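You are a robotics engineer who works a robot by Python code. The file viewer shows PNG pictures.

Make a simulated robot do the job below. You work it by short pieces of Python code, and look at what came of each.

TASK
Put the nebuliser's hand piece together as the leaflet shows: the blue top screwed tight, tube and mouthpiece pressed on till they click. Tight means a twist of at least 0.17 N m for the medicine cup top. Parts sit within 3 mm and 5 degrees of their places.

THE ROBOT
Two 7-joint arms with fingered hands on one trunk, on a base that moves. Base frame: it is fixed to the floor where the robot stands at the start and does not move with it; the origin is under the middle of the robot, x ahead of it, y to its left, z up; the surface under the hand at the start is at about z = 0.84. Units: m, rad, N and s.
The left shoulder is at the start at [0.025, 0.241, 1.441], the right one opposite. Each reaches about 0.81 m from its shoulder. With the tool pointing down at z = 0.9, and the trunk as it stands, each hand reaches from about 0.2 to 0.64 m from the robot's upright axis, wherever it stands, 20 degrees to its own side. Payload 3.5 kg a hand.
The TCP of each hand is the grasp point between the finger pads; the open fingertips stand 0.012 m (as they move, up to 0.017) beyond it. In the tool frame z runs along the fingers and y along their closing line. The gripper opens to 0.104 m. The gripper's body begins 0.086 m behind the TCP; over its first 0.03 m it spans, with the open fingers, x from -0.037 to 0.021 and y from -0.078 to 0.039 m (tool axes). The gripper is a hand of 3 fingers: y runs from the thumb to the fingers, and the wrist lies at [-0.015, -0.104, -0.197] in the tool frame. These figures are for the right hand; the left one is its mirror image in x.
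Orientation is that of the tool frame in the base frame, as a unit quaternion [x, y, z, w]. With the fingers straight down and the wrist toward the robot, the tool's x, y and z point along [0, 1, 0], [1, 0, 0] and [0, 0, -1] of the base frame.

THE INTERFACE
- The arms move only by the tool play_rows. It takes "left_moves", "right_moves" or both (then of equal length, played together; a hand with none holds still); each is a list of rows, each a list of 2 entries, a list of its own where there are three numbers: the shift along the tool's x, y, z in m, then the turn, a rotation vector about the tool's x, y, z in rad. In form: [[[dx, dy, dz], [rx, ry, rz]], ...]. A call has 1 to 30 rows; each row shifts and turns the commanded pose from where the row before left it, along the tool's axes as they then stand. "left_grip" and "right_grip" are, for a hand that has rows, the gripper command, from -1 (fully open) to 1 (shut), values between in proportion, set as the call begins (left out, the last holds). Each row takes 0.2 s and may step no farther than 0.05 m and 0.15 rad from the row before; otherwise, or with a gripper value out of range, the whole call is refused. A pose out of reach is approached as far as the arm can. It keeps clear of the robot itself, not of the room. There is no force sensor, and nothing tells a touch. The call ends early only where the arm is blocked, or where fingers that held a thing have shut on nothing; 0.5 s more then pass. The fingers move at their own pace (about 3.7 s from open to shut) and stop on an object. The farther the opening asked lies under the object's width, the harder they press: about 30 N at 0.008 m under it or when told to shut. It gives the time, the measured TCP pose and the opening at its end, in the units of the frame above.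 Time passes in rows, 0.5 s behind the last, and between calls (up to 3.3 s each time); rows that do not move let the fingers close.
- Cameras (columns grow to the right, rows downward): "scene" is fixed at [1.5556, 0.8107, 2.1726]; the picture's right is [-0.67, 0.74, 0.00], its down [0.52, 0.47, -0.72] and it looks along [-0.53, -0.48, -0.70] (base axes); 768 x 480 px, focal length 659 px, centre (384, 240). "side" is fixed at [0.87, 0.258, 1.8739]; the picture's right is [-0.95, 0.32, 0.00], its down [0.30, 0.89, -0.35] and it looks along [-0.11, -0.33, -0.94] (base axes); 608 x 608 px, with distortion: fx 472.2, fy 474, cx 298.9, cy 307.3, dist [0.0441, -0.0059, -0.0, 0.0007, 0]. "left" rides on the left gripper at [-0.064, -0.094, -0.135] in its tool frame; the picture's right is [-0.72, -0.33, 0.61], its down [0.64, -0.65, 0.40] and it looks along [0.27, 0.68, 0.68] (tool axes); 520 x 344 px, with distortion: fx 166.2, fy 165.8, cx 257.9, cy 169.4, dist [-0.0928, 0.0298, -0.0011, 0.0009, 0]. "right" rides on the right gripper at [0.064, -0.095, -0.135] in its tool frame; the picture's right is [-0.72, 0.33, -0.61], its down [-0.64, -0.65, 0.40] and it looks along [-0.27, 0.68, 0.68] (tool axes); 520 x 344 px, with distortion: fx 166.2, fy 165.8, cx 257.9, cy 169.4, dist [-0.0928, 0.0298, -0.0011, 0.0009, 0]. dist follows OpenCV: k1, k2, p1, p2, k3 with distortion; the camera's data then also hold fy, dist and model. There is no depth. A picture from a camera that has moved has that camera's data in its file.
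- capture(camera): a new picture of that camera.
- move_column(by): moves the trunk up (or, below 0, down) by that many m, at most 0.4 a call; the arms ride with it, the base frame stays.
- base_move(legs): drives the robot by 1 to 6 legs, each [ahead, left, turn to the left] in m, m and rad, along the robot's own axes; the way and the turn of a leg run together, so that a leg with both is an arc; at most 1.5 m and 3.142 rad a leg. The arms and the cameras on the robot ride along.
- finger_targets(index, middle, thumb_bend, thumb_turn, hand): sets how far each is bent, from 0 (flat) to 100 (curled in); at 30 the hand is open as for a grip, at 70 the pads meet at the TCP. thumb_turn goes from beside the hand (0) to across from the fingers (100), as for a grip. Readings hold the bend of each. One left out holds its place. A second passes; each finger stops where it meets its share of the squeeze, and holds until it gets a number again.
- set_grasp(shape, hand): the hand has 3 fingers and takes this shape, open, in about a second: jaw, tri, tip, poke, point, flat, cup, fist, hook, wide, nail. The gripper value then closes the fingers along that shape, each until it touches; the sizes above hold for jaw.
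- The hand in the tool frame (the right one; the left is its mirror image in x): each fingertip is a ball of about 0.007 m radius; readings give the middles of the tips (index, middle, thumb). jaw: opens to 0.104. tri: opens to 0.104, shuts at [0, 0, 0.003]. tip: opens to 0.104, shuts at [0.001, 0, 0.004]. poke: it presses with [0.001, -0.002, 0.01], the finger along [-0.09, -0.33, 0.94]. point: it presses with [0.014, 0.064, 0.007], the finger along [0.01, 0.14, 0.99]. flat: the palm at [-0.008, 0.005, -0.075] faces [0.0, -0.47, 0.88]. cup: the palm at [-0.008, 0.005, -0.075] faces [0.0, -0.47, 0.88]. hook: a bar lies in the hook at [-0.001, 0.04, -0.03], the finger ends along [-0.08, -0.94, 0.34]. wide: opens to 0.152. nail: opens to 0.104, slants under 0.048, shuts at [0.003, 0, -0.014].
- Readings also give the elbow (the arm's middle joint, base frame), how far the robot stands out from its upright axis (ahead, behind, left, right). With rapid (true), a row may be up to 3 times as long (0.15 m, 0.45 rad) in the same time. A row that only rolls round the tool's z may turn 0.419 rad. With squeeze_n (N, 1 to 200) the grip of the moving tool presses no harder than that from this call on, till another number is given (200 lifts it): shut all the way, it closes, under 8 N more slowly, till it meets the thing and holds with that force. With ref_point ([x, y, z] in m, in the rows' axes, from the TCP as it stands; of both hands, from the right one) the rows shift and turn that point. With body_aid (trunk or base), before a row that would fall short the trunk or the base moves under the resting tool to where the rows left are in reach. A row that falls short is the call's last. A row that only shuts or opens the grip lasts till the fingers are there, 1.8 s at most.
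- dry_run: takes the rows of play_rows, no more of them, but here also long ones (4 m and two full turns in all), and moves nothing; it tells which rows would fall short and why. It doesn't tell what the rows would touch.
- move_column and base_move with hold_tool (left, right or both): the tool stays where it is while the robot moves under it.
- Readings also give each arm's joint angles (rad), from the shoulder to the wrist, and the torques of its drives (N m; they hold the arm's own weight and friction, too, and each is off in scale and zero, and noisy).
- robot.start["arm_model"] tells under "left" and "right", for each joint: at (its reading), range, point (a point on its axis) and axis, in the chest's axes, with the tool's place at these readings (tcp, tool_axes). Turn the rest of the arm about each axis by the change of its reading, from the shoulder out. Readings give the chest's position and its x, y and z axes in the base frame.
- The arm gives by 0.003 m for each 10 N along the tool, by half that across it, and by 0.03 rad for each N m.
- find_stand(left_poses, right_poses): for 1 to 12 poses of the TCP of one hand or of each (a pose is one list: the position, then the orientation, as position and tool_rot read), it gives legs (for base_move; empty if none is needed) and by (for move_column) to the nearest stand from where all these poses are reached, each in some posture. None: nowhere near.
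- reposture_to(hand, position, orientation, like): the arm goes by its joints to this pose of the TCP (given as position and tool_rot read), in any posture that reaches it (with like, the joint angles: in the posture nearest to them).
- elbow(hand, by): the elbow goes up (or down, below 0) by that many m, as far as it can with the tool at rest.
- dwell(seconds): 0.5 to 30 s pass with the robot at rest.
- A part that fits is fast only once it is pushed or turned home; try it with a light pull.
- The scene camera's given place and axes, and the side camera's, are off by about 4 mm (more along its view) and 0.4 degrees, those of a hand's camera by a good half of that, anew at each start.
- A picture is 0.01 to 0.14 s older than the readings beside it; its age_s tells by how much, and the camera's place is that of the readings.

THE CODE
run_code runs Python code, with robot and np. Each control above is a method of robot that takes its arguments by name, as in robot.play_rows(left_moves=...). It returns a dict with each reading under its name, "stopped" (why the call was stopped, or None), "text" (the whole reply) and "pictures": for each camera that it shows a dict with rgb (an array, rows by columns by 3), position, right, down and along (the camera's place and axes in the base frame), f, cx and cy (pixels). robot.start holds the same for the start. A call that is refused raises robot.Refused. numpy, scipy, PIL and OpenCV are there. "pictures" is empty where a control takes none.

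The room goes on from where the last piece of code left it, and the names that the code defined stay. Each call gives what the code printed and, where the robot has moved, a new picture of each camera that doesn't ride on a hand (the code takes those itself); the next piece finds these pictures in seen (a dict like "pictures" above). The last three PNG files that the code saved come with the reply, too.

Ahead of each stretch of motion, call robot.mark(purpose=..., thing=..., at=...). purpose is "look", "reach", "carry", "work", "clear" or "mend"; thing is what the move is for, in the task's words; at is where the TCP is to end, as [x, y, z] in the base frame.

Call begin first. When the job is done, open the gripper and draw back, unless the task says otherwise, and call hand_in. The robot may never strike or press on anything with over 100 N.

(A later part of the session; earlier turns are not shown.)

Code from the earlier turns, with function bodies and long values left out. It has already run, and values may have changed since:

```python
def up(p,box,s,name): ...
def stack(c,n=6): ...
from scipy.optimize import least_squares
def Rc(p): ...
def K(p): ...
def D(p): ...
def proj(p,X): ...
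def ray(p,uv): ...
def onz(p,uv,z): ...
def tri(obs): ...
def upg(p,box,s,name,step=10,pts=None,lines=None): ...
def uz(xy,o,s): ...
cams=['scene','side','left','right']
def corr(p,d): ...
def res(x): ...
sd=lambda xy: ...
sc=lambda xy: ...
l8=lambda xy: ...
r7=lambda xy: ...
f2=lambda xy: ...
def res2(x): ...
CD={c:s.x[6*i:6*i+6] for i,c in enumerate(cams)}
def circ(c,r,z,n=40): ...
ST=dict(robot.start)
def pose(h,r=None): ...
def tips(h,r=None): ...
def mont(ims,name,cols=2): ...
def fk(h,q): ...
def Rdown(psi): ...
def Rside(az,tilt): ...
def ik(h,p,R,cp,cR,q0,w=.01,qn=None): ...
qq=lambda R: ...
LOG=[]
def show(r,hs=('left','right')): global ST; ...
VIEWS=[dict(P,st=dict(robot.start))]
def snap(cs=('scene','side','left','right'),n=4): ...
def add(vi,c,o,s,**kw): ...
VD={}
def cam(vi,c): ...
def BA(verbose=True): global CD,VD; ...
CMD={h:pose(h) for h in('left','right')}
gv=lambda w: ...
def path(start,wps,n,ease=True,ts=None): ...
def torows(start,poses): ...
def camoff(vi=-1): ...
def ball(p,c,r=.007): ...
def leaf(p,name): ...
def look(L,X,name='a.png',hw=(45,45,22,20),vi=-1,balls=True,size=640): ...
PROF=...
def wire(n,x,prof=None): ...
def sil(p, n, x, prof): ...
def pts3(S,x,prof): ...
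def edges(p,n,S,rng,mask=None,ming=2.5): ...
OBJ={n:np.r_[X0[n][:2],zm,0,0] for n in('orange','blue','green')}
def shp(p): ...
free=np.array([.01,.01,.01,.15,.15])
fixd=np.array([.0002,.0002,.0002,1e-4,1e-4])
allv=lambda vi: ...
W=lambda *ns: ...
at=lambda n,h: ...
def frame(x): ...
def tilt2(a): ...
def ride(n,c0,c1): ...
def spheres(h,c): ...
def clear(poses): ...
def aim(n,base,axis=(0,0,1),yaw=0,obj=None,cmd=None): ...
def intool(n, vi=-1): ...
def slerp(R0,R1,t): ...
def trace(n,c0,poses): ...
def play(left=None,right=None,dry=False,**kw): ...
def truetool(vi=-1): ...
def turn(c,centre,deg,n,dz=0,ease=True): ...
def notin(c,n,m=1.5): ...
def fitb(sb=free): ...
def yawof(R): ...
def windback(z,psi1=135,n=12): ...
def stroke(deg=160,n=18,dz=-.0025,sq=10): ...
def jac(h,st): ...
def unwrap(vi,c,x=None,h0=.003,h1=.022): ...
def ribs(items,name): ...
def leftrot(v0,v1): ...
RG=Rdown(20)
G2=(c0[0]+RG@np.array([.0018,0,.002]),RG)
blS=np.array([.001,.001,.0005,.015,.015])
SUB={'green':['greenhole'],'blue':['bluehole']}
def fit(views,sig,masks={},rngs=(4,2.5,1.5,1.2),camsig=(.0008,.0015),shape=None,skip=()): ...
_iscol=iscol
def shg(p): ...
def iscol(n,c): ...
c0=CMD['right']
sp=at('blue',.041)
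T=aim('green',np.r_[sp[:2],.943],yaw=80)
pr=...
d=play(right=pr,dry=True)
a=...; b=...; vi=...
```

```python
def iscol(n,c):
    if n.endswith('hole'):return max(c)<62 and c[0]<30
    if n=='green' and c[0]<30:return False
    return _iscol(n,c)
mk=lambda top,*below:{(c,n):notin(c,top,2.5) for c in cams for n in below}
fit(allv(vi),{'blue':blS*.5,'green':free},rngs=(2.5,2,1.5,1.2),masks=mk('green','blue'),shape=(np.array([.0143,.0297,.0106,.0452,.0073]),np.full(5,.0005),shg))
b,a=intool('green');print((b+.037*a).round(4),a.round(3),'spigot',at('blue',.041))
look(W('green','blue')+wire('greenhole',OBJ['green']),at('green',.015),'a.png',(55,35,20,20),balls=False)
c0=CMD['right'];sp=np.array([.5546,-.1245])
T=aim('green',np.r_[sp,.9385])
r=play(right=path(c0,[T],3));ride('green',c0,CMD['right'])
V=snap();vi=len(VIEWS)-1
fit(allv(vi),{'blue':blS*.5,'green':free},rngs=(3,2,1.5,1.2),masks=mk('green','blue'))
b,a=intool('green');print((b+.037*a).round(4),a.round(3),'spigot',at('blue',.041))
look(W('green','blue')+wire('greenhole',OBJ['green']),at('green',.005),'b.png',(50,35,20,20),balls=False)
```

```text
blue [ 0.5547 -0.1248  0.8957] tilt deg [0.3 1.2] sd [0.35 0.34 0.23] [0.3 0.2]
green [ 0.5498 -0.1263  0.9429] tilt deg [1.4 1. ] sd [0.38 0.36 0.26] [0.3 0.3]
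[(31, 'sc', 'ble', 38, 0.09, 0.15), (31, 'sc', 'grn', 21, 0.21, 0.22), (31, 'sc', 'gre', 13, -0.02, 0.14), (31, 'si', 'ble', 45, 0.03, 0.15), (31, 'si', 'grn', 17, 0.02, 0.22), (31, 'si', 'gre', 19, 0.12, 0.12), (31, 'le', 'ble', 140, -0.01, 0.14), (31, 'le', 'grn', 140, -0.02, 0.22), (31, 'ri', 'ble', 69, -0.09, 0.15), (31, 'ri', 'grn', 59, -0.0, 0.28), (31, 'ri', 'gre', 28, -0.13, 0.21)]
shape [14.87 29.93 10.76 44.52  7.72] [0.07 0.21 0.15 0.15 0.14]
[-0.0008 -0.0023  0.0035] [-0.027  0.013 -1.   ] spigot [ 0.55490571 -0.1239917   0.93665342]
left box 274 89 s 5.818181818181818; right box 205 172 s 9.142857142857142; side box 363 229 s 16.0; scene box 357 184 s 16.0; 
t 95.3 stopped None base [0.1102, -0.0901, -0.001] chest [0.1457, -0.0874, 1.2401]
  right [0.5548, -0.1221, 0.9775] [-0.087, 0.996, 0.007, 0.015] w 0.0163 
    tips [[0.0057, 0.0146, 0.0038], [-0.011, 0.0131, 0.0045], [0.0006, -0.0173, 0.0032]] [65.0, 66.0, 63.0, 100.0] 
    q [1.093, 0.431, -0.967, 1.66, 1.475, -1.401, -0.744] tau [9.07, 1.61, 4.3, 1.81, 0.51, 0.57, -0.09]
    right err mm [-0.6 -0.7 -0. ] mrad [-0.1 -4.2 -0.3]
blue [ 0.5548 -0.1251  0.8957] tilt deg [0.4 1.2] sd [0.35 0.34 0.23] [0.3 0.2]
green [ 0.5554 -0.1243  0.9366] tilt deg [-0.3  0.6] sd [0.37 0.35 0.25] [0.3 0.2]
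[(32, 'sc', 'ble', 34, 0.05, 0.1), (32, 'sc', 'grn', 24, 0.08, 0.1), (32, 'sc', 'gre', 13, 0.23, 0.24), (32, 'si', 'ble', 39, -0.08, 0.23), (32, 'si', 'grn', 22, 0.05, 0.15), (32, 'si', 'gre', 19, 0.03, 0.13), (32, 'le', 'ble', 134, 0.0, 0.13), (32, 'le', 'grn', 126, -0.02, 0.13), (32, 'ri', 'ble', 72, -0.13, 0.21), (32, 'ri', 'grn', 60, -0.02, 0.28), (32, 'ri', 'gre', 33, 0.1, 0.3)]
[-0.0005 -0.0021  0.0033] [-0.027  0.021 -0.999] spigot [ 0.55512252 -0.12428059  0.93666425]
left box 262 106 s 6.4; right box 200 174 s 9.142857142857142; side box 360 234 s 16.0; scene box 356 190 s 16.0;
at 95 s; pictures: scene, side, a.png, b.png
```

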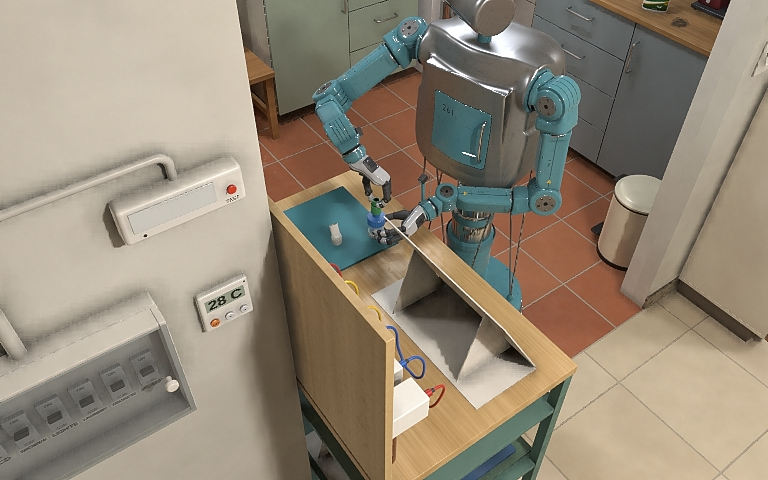

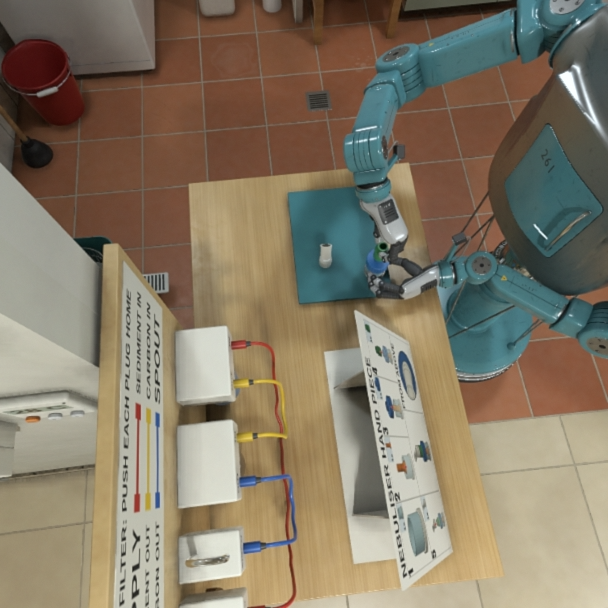

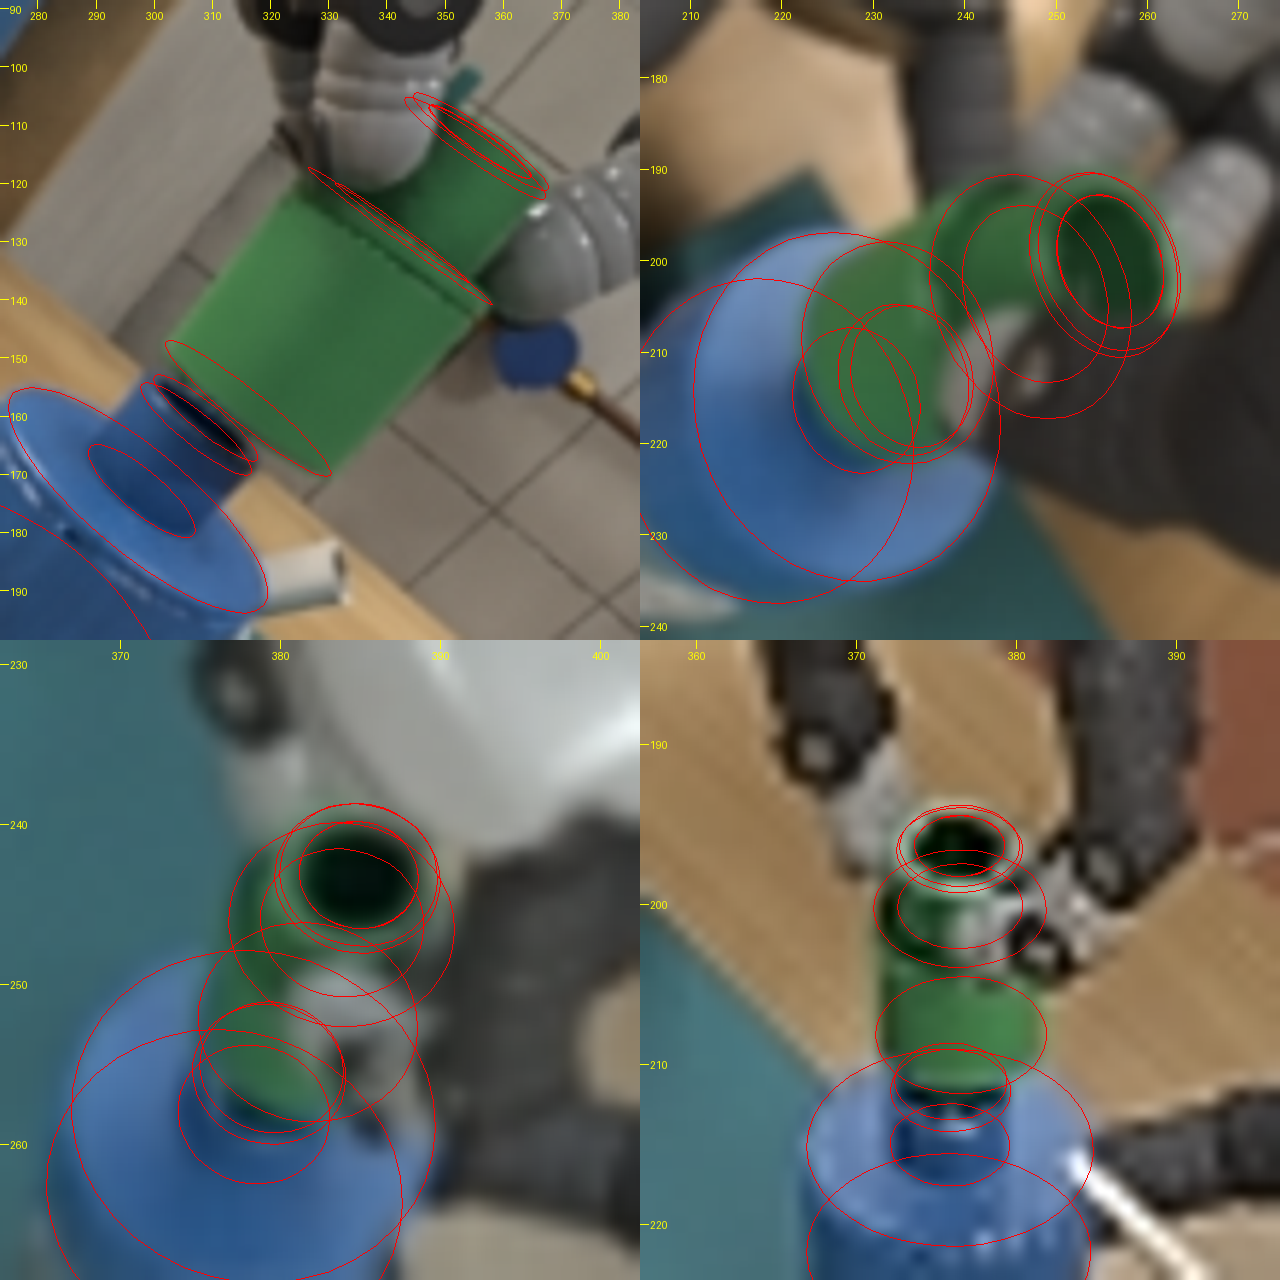

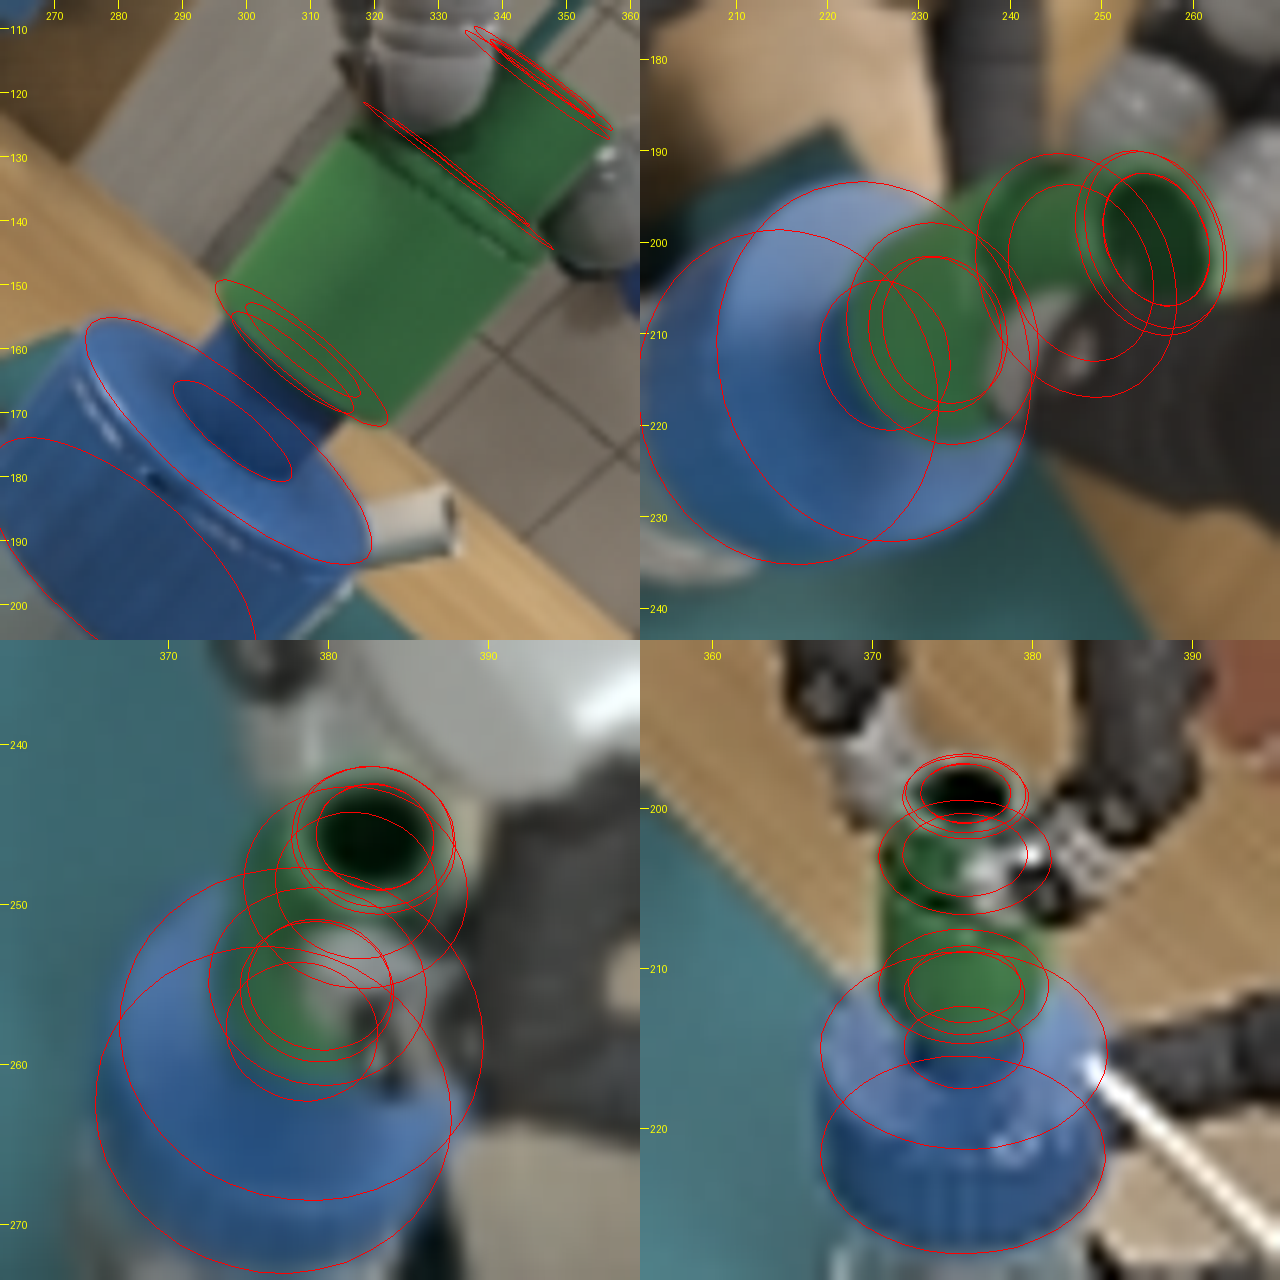

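```python
def fitg(box=.005):
    global V,vi
    V=snap();vi=len(VIEWS)-1
    fit(allv(vi),{'blue':blS,'green':np.array([.003,.003,.006,.06,.06])},rngs=(5,3,2,1.5,1.2),masks=mk('green','blue'))
    b,a=intool('green');print('in tool',(b+.037*a).round(4),a.round(3),'rel to blue',(frame(OBJ['blue']).T@(OBJ['green'][:3]-OBJ['blue'][:3])).round(4),'tool',truetool()[0].round(4),'cmd',CMD['right'][0].round(4))
    look(W('green','blue')+wire('greenhole',OBJ['green']),at('green',box),'b.png',(50,35,20,20),balls=False)
c0=CMD['right'];GREEN0=c0
robot.mark(purpose='work',thing='green tube',at=[.555,-.122,.962])
T=(c0[0]+[-.0004,-.0002,-.010],c0[1])
r=play(right=path(c0,[T],5),right_grip=1,squeeze_n=22);ride('green',c0,CMD['right']);fitg()
```

```text
t 96.6 stopped None base [0.1102, -0.0901, -0.001] chest [0.1457, -0.0874, 1.2401]
  right [0.5539, -0.1214, 0.9674] [-0.087, 0.996, 0.007, 0.015] w 0.0136 
    tips [[0.0069, 0.0133, 0.0041], [-0.011, 0.0122, 0.0034], [-0.0002, -0.0154, 0.0017]] [66.0, 66.0, 63.0, 100.0] 
    q [1.075, 0.435, -0.972, 1.658, 1.464, -1.388, -0.756] tau [8.92, 1.66, 4.15, 2.15, 0.49, 0.37, -0.05]
    right err mm [-1.1  0.2 -0.1] mrad [-0.1 -4.2 -0.3]
blue [ 0.5541 -0.1253  0.8954] tilt deg [0.2 0.8] sd [0.43 0.42 0.38] [0.4 0.3]
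green [ 0.5539 -0.1247  0.9272] tilt deg [-1.1  2.2] sd [0.43 0.43 0.38] [0.3 0.3]
[(33, 'sc', 'ble', 34, 0.02, 0.1), (33, 'sc', 'grn', 25, -0.06, 0.18), (33, 'sc', 'gre', 13, 0.01, 0.19), (33, 'si', 'ble', 37, -0.12, 0.2), (33, 'si', 'grn', 20, 0.09, 0.14), (33, 'si', 'gre', 19, -0.05, 0.06), (33, 'le', 'ble', 115, 0.0, 0.13), (33, 'le', 'grn', 122, -0.01, 0.21), (33, 'ri', 'ble', 69, -0.08, 0.18), (33, 'ri', 'grn', 56, 0.08, 0.12), (33, 'ri', 'gre', 27, -0.03, 0.22)]
in tool [-0.0009 -0.0012  0.0047] [-0.02   0.051 -0.998] rel to blue [-0.0003  0.0002  0.0318] tool [ 0.5519 -0.1224  0.9688] cmd [ 0.555  -0.1216  0.9675]
left box 256 114 s 6.4; right box 200 174 s 9.142857142857142; side box 359 236 s 16.0; scene box 356 192 s 16.0;
at 97 s; pictures: scene, side, b.png
```

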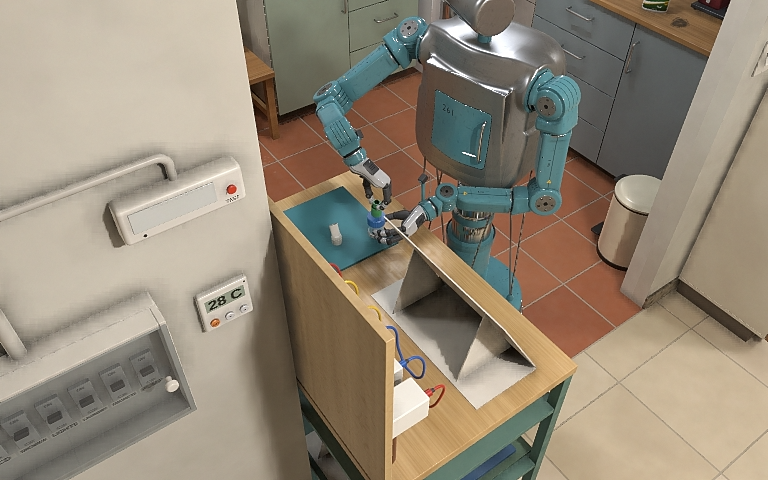

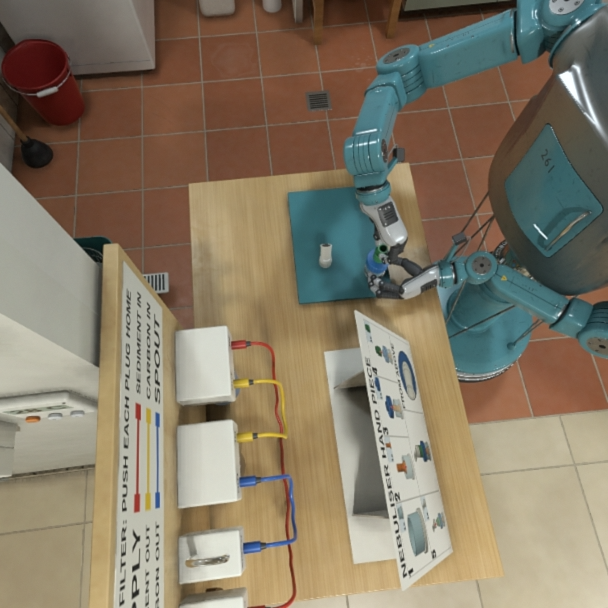

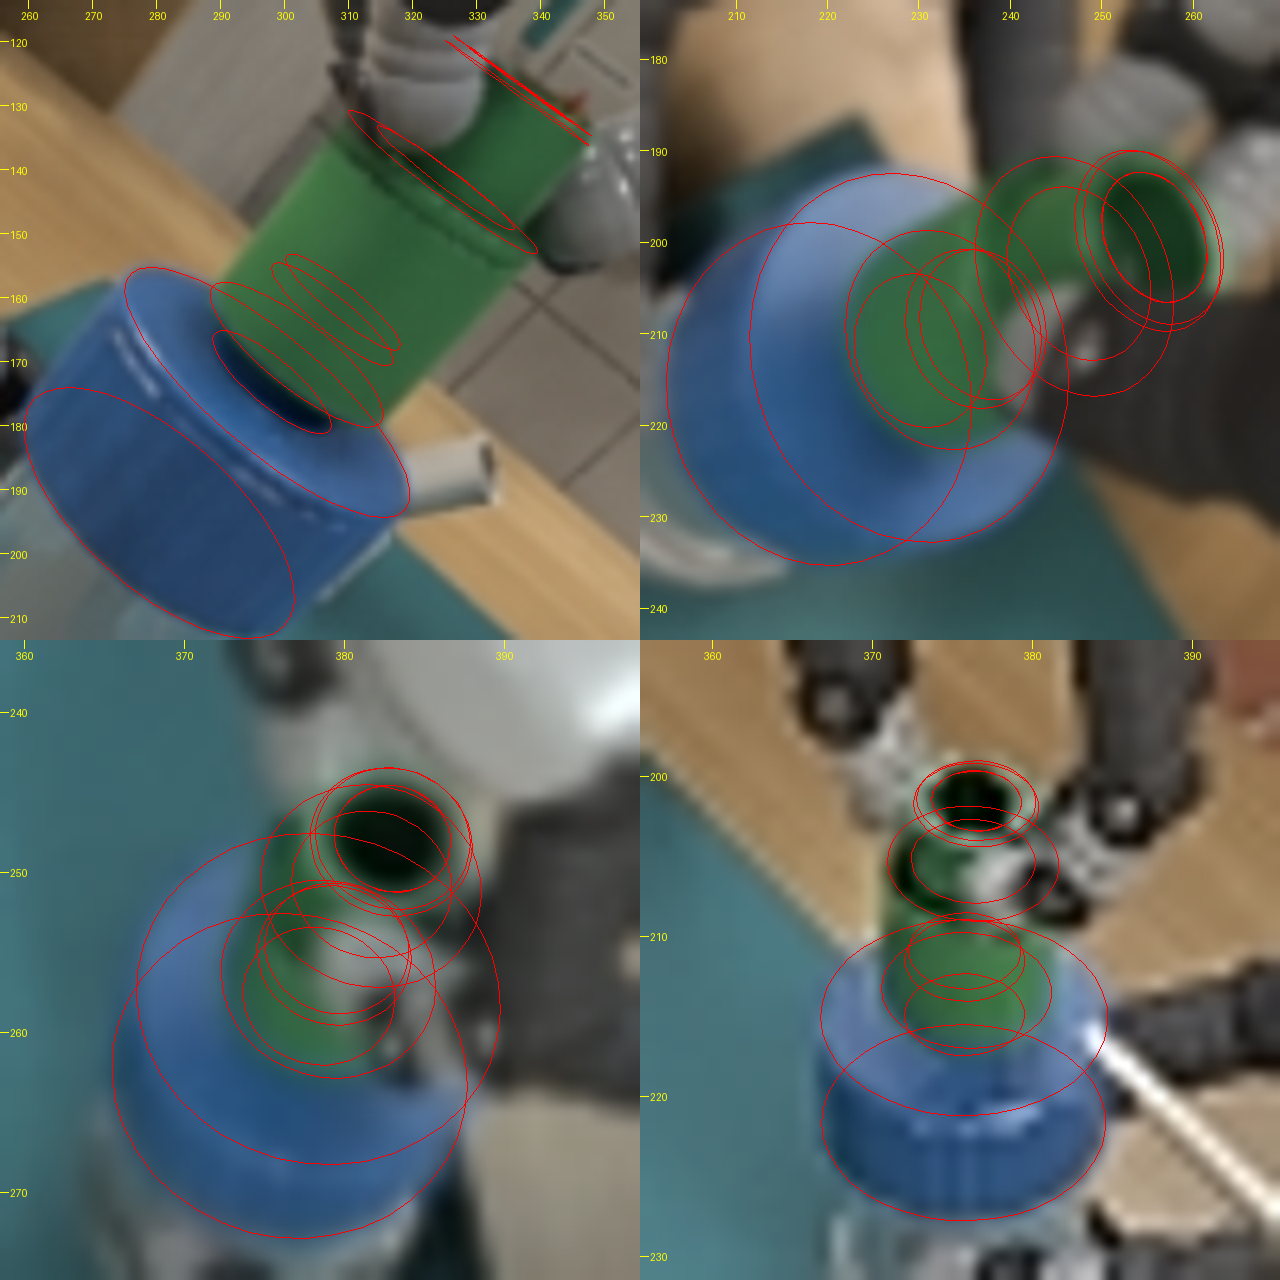

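```python
c0=CMD['right']
T=(c0[0]+[.0006,-.0009,-.012],c0[1])
r=play(right=path(c0,[T],6));show(r,['left']);OBJ['green'][2]-=.004;fitg()
```

```text
t 98.1 stopped None base [0.1101, -0.0901, -0.001] chest [0.143, -0.089, 1.2398]
  right [0.5551, -0.124, 0.9617] [-0.088, 0.996, 0.01, 0.016] w 0.0144 
    tips [[0.0061, 0.0114, 0.0036], [-0.0101, 0.0105, 0.0028], [0.0011, -0.016, 0.0028]] [66.0, 68.0, 63.0, 100.0] 
    q [1.059, 0.435, -0.974, 1.644, 1.461, -1.372, -0.778] tau [5.85, 2.61, 1.1, -0.1, -1.08, -0.32, -0.28]
    right err mm [-0.5 -1.5  6.2] mrad [ 6.  -5.7  1.7]
t 98.1 stopped None base [0.1101, -0.0901, -0.001] chest [0.143, -0.089, 1.2398]
  left [0.5553, -0.118, 0.8742] [0.333, 0.716, -0.262, 0.556] w 0.0314 
    tips [[-0.0077, 0.0202, 0.0041], [0.0108, 0.0234, 0.0033], [-0.0001, -0.0306, 0.003]] [60.0, 58.0, 55.0, 100.0] 
    q [0.089, 0.176, -0.902, 1.721, -1.161, -0.721, 2.756] tau [4.94, -2.93, 0.72, 5.03, -0.89, 0.4, 0.08]
blue [ 0.5546 -0.1252  0.8955] tilt deg [0.1 0.5] sd [0.43 0.42 0.38] [0.4 0.4]
green [ 0.5549 -0.1247  0.9215] tilt deg [0.2 1. ] sd [0.44 0.43 0.38] [0.3 0.3]
[(34, 'sc', 'ble', 34, -0.01, 0.1), (34, 'sc', 'grn', 24, 0.06, 0.16), (34, 'sc', 'gre', 13, 0.22, 0.22), (34, 'si', 'ble', 37, -0.14, 0.18), (34, 'si', 'grn', 18, 0.13, 0.14), (34, 'si', 'gre', 19, 0.04, 0.15), (34, 'le', 'ble', 110, -0.05, 0.15), (34, 'le', 'grn', 115, 0.04, 0.29), (34, 'ri', 'ble', 70, -0.12, 0.21), (34, 'ri', 'grn', 54, 0.13, 0.19), (34, 'ri', 'gre', 23, -0.16, 0.26)]
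in tool [-0.0009 -0.0022  0.0027] [-0.042  0.035 -0.999] rel to blue [0.0002 0.0003 0.0261] tool [ 0.5537 -0.122   0.9612] cmd [ 0.5556 -0.1225  0.9555]
left box 251 119 s 6.4; right box 200 174 s 9.142857142857142; side box 359 237 s 16.0; scene box 356 194 s 16.0;
at 98 s; pictures: scene, side, b.png
```

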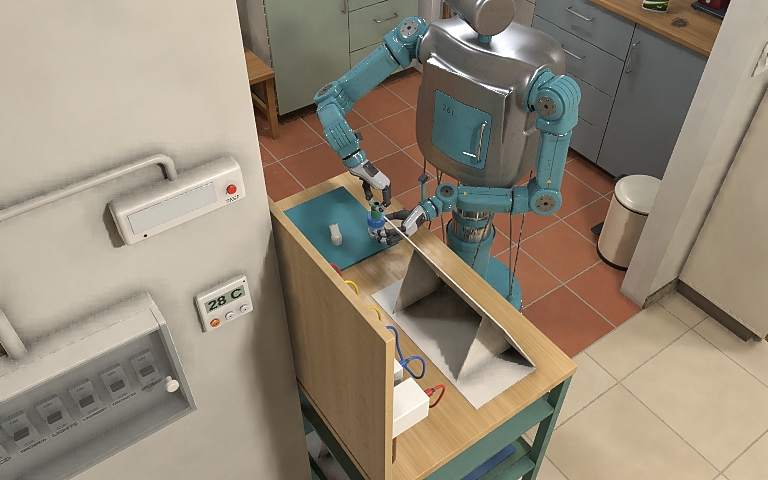

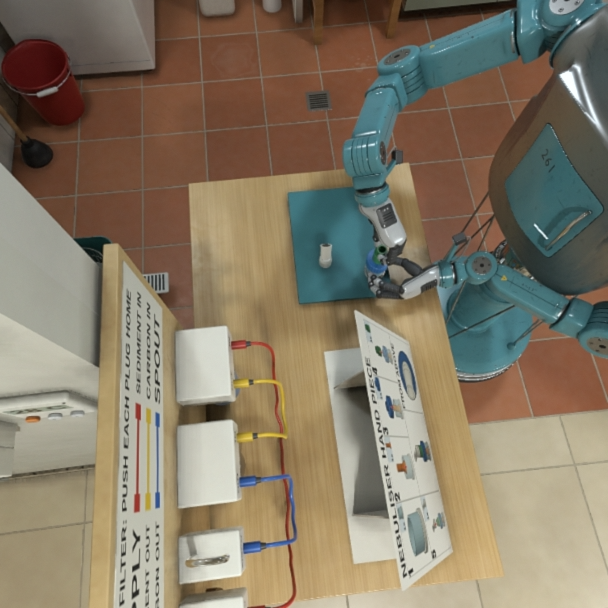

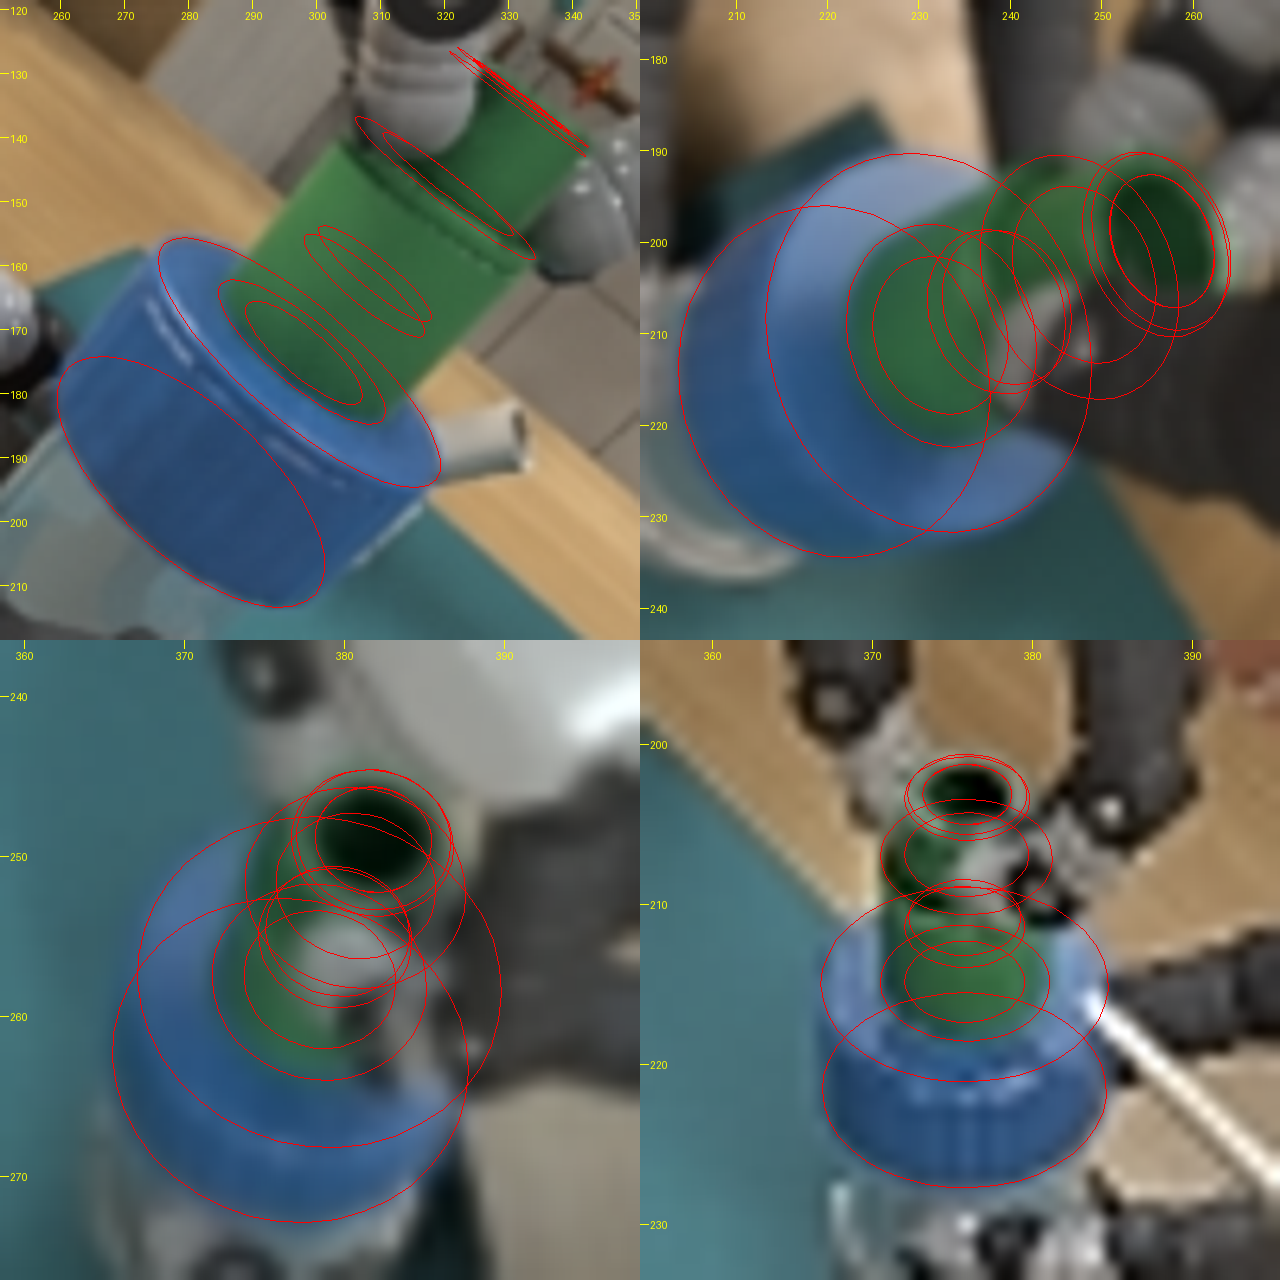

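```python
def force(h,s0,s1):
    p,R,ps,ax=jac(h,s1);J=np.c_[np.cross(ax,p-ps),ax];w=1/np.array([.5,.7,.3,.3,.12,.15,.04])
    d=np.array(s1[h+'_joint torques'])-np.array(s0[h+'_joint torques'])
    A=np.r_[J*w[:,None],np.c_[np.zeros((3,3)),np.eye(3)/.1]];return np.linalg.lstsq(A,np.r_[d*w,0,0,0],rcond=None)[0].round(2)
S0=[s_ for s_ in LOG if s_['time']==96.6][0];print('push',force('right',S0,ST))
c0=CMD['right']
T=(c0[0]+[0,0,.0095],c0[1])
r=play(right=path(c0,[T],4));show(r,['left']);fitg()
print('pull',force('right',S0,ST),force('left',S0,ST))
```

```text
push [  2.77  -0.49 -11.05  -0.06  -0.04   0.03]
t 99.3 stopped None base [0.1102, -0.0901, -0.001] chest [0.1452, -0.0885, 1.24]
  right [0.5543, -0.1229, 0.9646] [-0.088, 0.996, 0.006, 0.014] w 0.013 
    tips [[0.0068, 0.0128, 0.0042], [-0.01, 0.0119, 0.0037], [0.0002, -0.0163, 0.0018]] [66.0, 66.0, 63.0, 100.0] 
    q [1.068, 0.431, -0.974, 1.646, 1.461, -1.384, -0.768] tau [9.88, 0.61, 4.52, 2.09, 0.52, 0.48, 0.02]
    right err mm [-1.3 -0.4 -0.4] mrad [-2.3 -2.4  1.7]
t 99.3 stopped None base [0.1102, -0.0901, -0.001] chest [0.1452, -0.0885, 1.24]
  left [0.5556, -0.1183, 0.8747] [0.334, 0.715, -0.263, 0.555] w 0.0317 
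    tips [[-0.0077, 0.0202, 0.0041], [0.0108, 0.0234, 0.0033], [-0.0012, -0.0301, 0.0028]] [60.0, 58.0, 55.0, 100.0] 
    q [0.087, 0.176, -0.902, 1.724, -1.159, -0.723, 2.754] tau [3.8, -1.6, 1.69, 4.36, -0.7, 0.02, 0.02]
blue [ 0.5549 -0.1251  0.896 ] tilt deg [0.4 0.8] sd [0.43 0.42 0.38] [0.4 0.4]
green [ 0.5554 -0.1242  0.9221] tilt deg [0.2 1. ] sd [0.44 0.43 0.38] [0.3 0.3]
[(35, 'sc', 'ble', 32, 0.01, 0.09), (35, 'sc', 'grn', 24, 0.05, 0.07), (35, 'sc', 'gre', 12, 0.18, 0.18), (35, 'si', 'ble', 36, -0.1, 0.19), (35, 'si', 'grn', 19, 0.13, 0.14), (35, 'si', 'gre', 19, 0.04, 0.08), (35, 'le', 'ble', 111, -0.03, 0.16), (35, 'le', 'grn', 120, 0.0, 0.28), (35, 'ri', 'ble', 68, -0.1, 0.2), (35, 'ri', 'grn', 61, 0.08, 0.12), (35, 'ri', 'gre', 24, -0.16, 0.22)]
in tool [-0.0013 -0.0013  0.0043] [-0.039  0.026 -0.999] rel to blue [0.0003 0.0006 0.0261] tool [ 0.5539 -0.1225  0.9633] cmd [ 0.5556 -0.1225  0.965 ]
left box 251 118 s 6.4; right box 200 174 s 9.142857142857142; side box 359 237 s 16.0; scene box 356 194 s 16.0; 
pull [ 0.4   0.34  1.22 -0.04  0.04 -0.04] [-0.31  0.71 -1.23 -0.01 -0.   -0.  ]
at 99 s; pictures: scene, side, b.png
```

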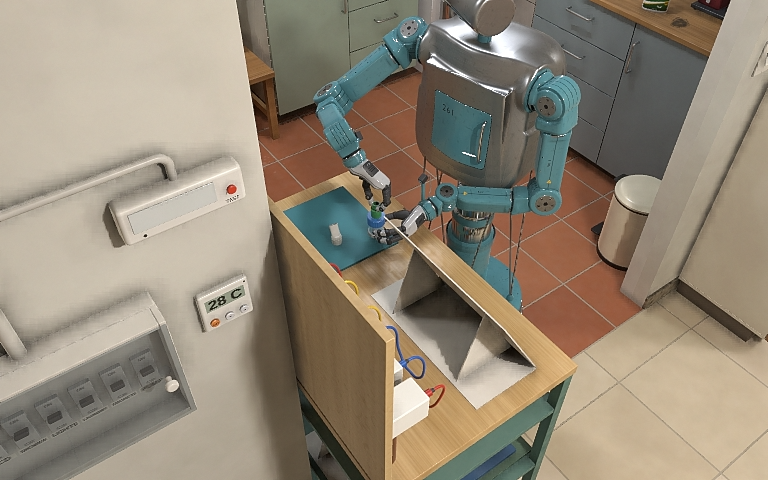

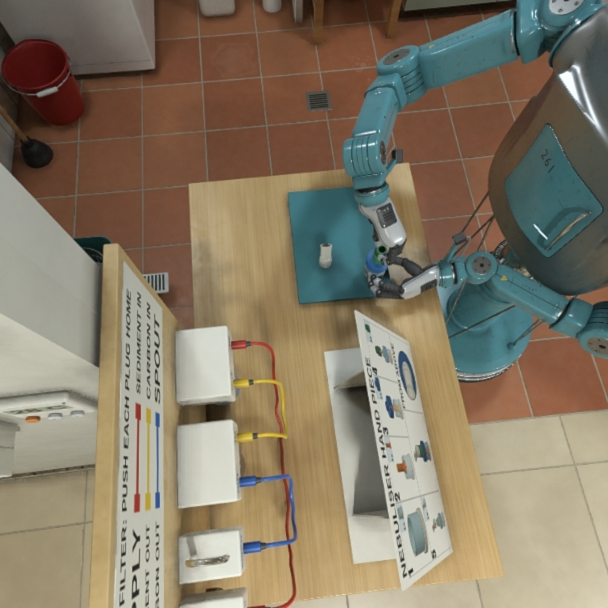

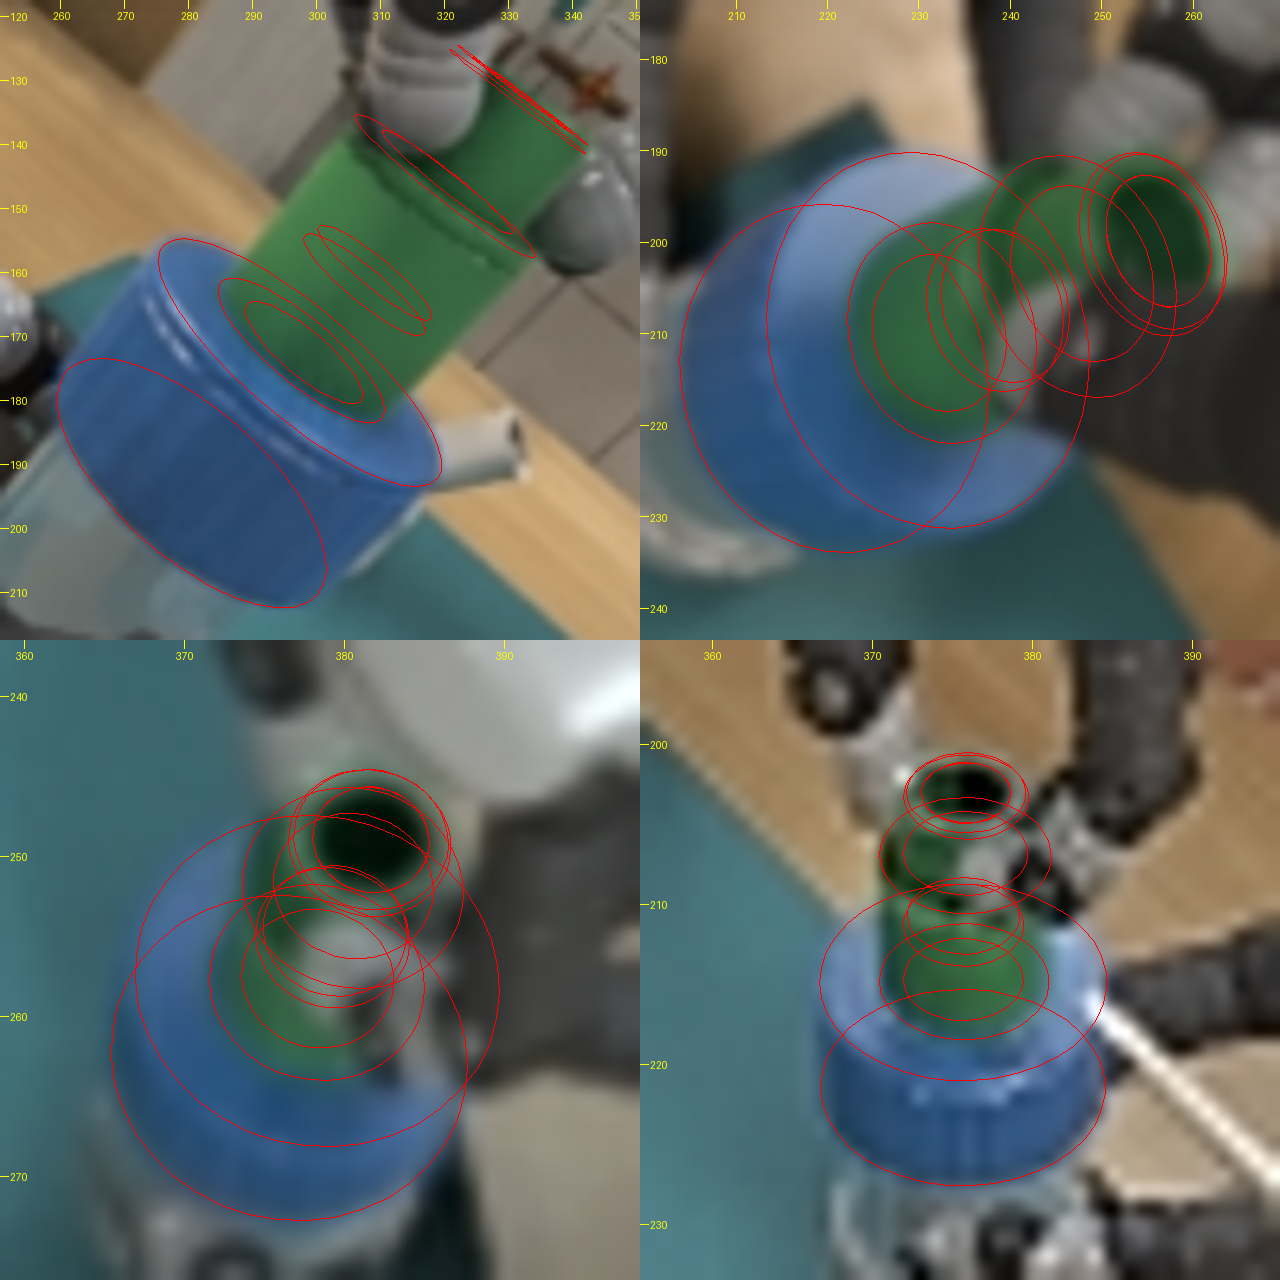

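```python
c0=CMD['right']
T=(c0[0]+[0,0,.004],c0[1])
r=play(right=path(c0,[T],2));show(r,['left']);OBJ['green'][2]+=.0015;OBJ['blue'][2]+=.0015;blS[2]=.002;fitg()
print('pull',force('right',S0,ST),force('left',S0,ST))
```

```text
t 100.3 stopped None base [0.1102, -0.0901, -0.001] chest [0.1452, -0.0885, 1.24]
  right [0.5555, -0.1241, 0.9664] [-0.088, 0.996, 0.006, 0.014] w 0.0133 
    tips [[0.0031, 0.0128, 0.0038], [-0.01, 0.0119, 0.0037], [0.0002, -0.0163, 0.0018]] [66.0, 66.0, 63.0, 100.0] 
    q [1.072, 0.435, -0.97, 1.651, 1.464, -1.388, -0.766] tau [10.64, 0.83, 5.62, 2.34, 0.99, 0.62, 0.0]
    right err mm [-0.1 -1.6 -2.6] mrad [-2.3 -2.4  1.7]
t 100.3 stopped None base [0.1102, -0.0901, -0.001] chest [0.1452, -0.0885, 1.24]
  left [0.5571, -0.1198, 0.8771] [0.333, 0.715, -0.263, 0.556] w 0.032 
    tips [[-0.0077, 0.0202, 0.0041], [0.0108, 0.0234, 0.0033], [-0.0014, -0.0304, 0.0038]] [60.0, 58.0, 55.0, 100.0] 
    q [0.089, 0.176, -0.904, 1.728, -1.159, -0.723, 2.752] tau [2.84, -0.47, 1.49, 2.67, -0.14, -0.26, -0.12]
blue [ 0.555  -0.1259  0.8991] tilt deg [0.9 0.6] sd [0.43 0.43 0.55] [0.4 0.3]
green [ 0.5556 -0.1253  0.9251] tilt deg [0.6 0.2] sd [0.44 0.43 0.53] [0.3 0.3]
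[(36, 'sc', 'ble', 33, -0.05, 0.14), (36, 'sc', 'grn', 25, 0.21, 0.21), (36, 'sc', 'gre', 13, 0.14, 0.14), (36, 'si', 'ble', 38, -0.08, 0.22), (36, 'si', 'grn', 21, 0.05, 0.15), (36, 'si', 'gre', 19, 0.04, 0.08), (36, 'le', 'ble', 110, 0.0, 0.16), (36, 'le', 'grn', 121, -0.0, 0.31), (36, 'ri', 'ble', 69, -0.1, 0.11), (36, 'ri', 'grn', 58, 0.09, 0.18), (36, 'ri', 'gre', 23, -0.02, 0.17)]
in tool [-0.0018 -0.002   0.0042] [-0.042  0.012 -0.999] rel to blue [0.0002 0.0003 0.0261] tool [ 0.5538 -0.1236  0.9663] cmd [ 0.5556 -0.1225  0.969 ]
left box 252 118 s 6.4; right box 200 174 s 9.142857142857142; side box 359 236 s 16.0; scene box 355 193 s 16.0; 
pull [-0.11 -0.24  4.48  0.03  0.05  0.01] [ 0.89  0.1  -5.31 -0.01  0.03  0.  ]
at 100 s; pictures: scene, side, b.png
```

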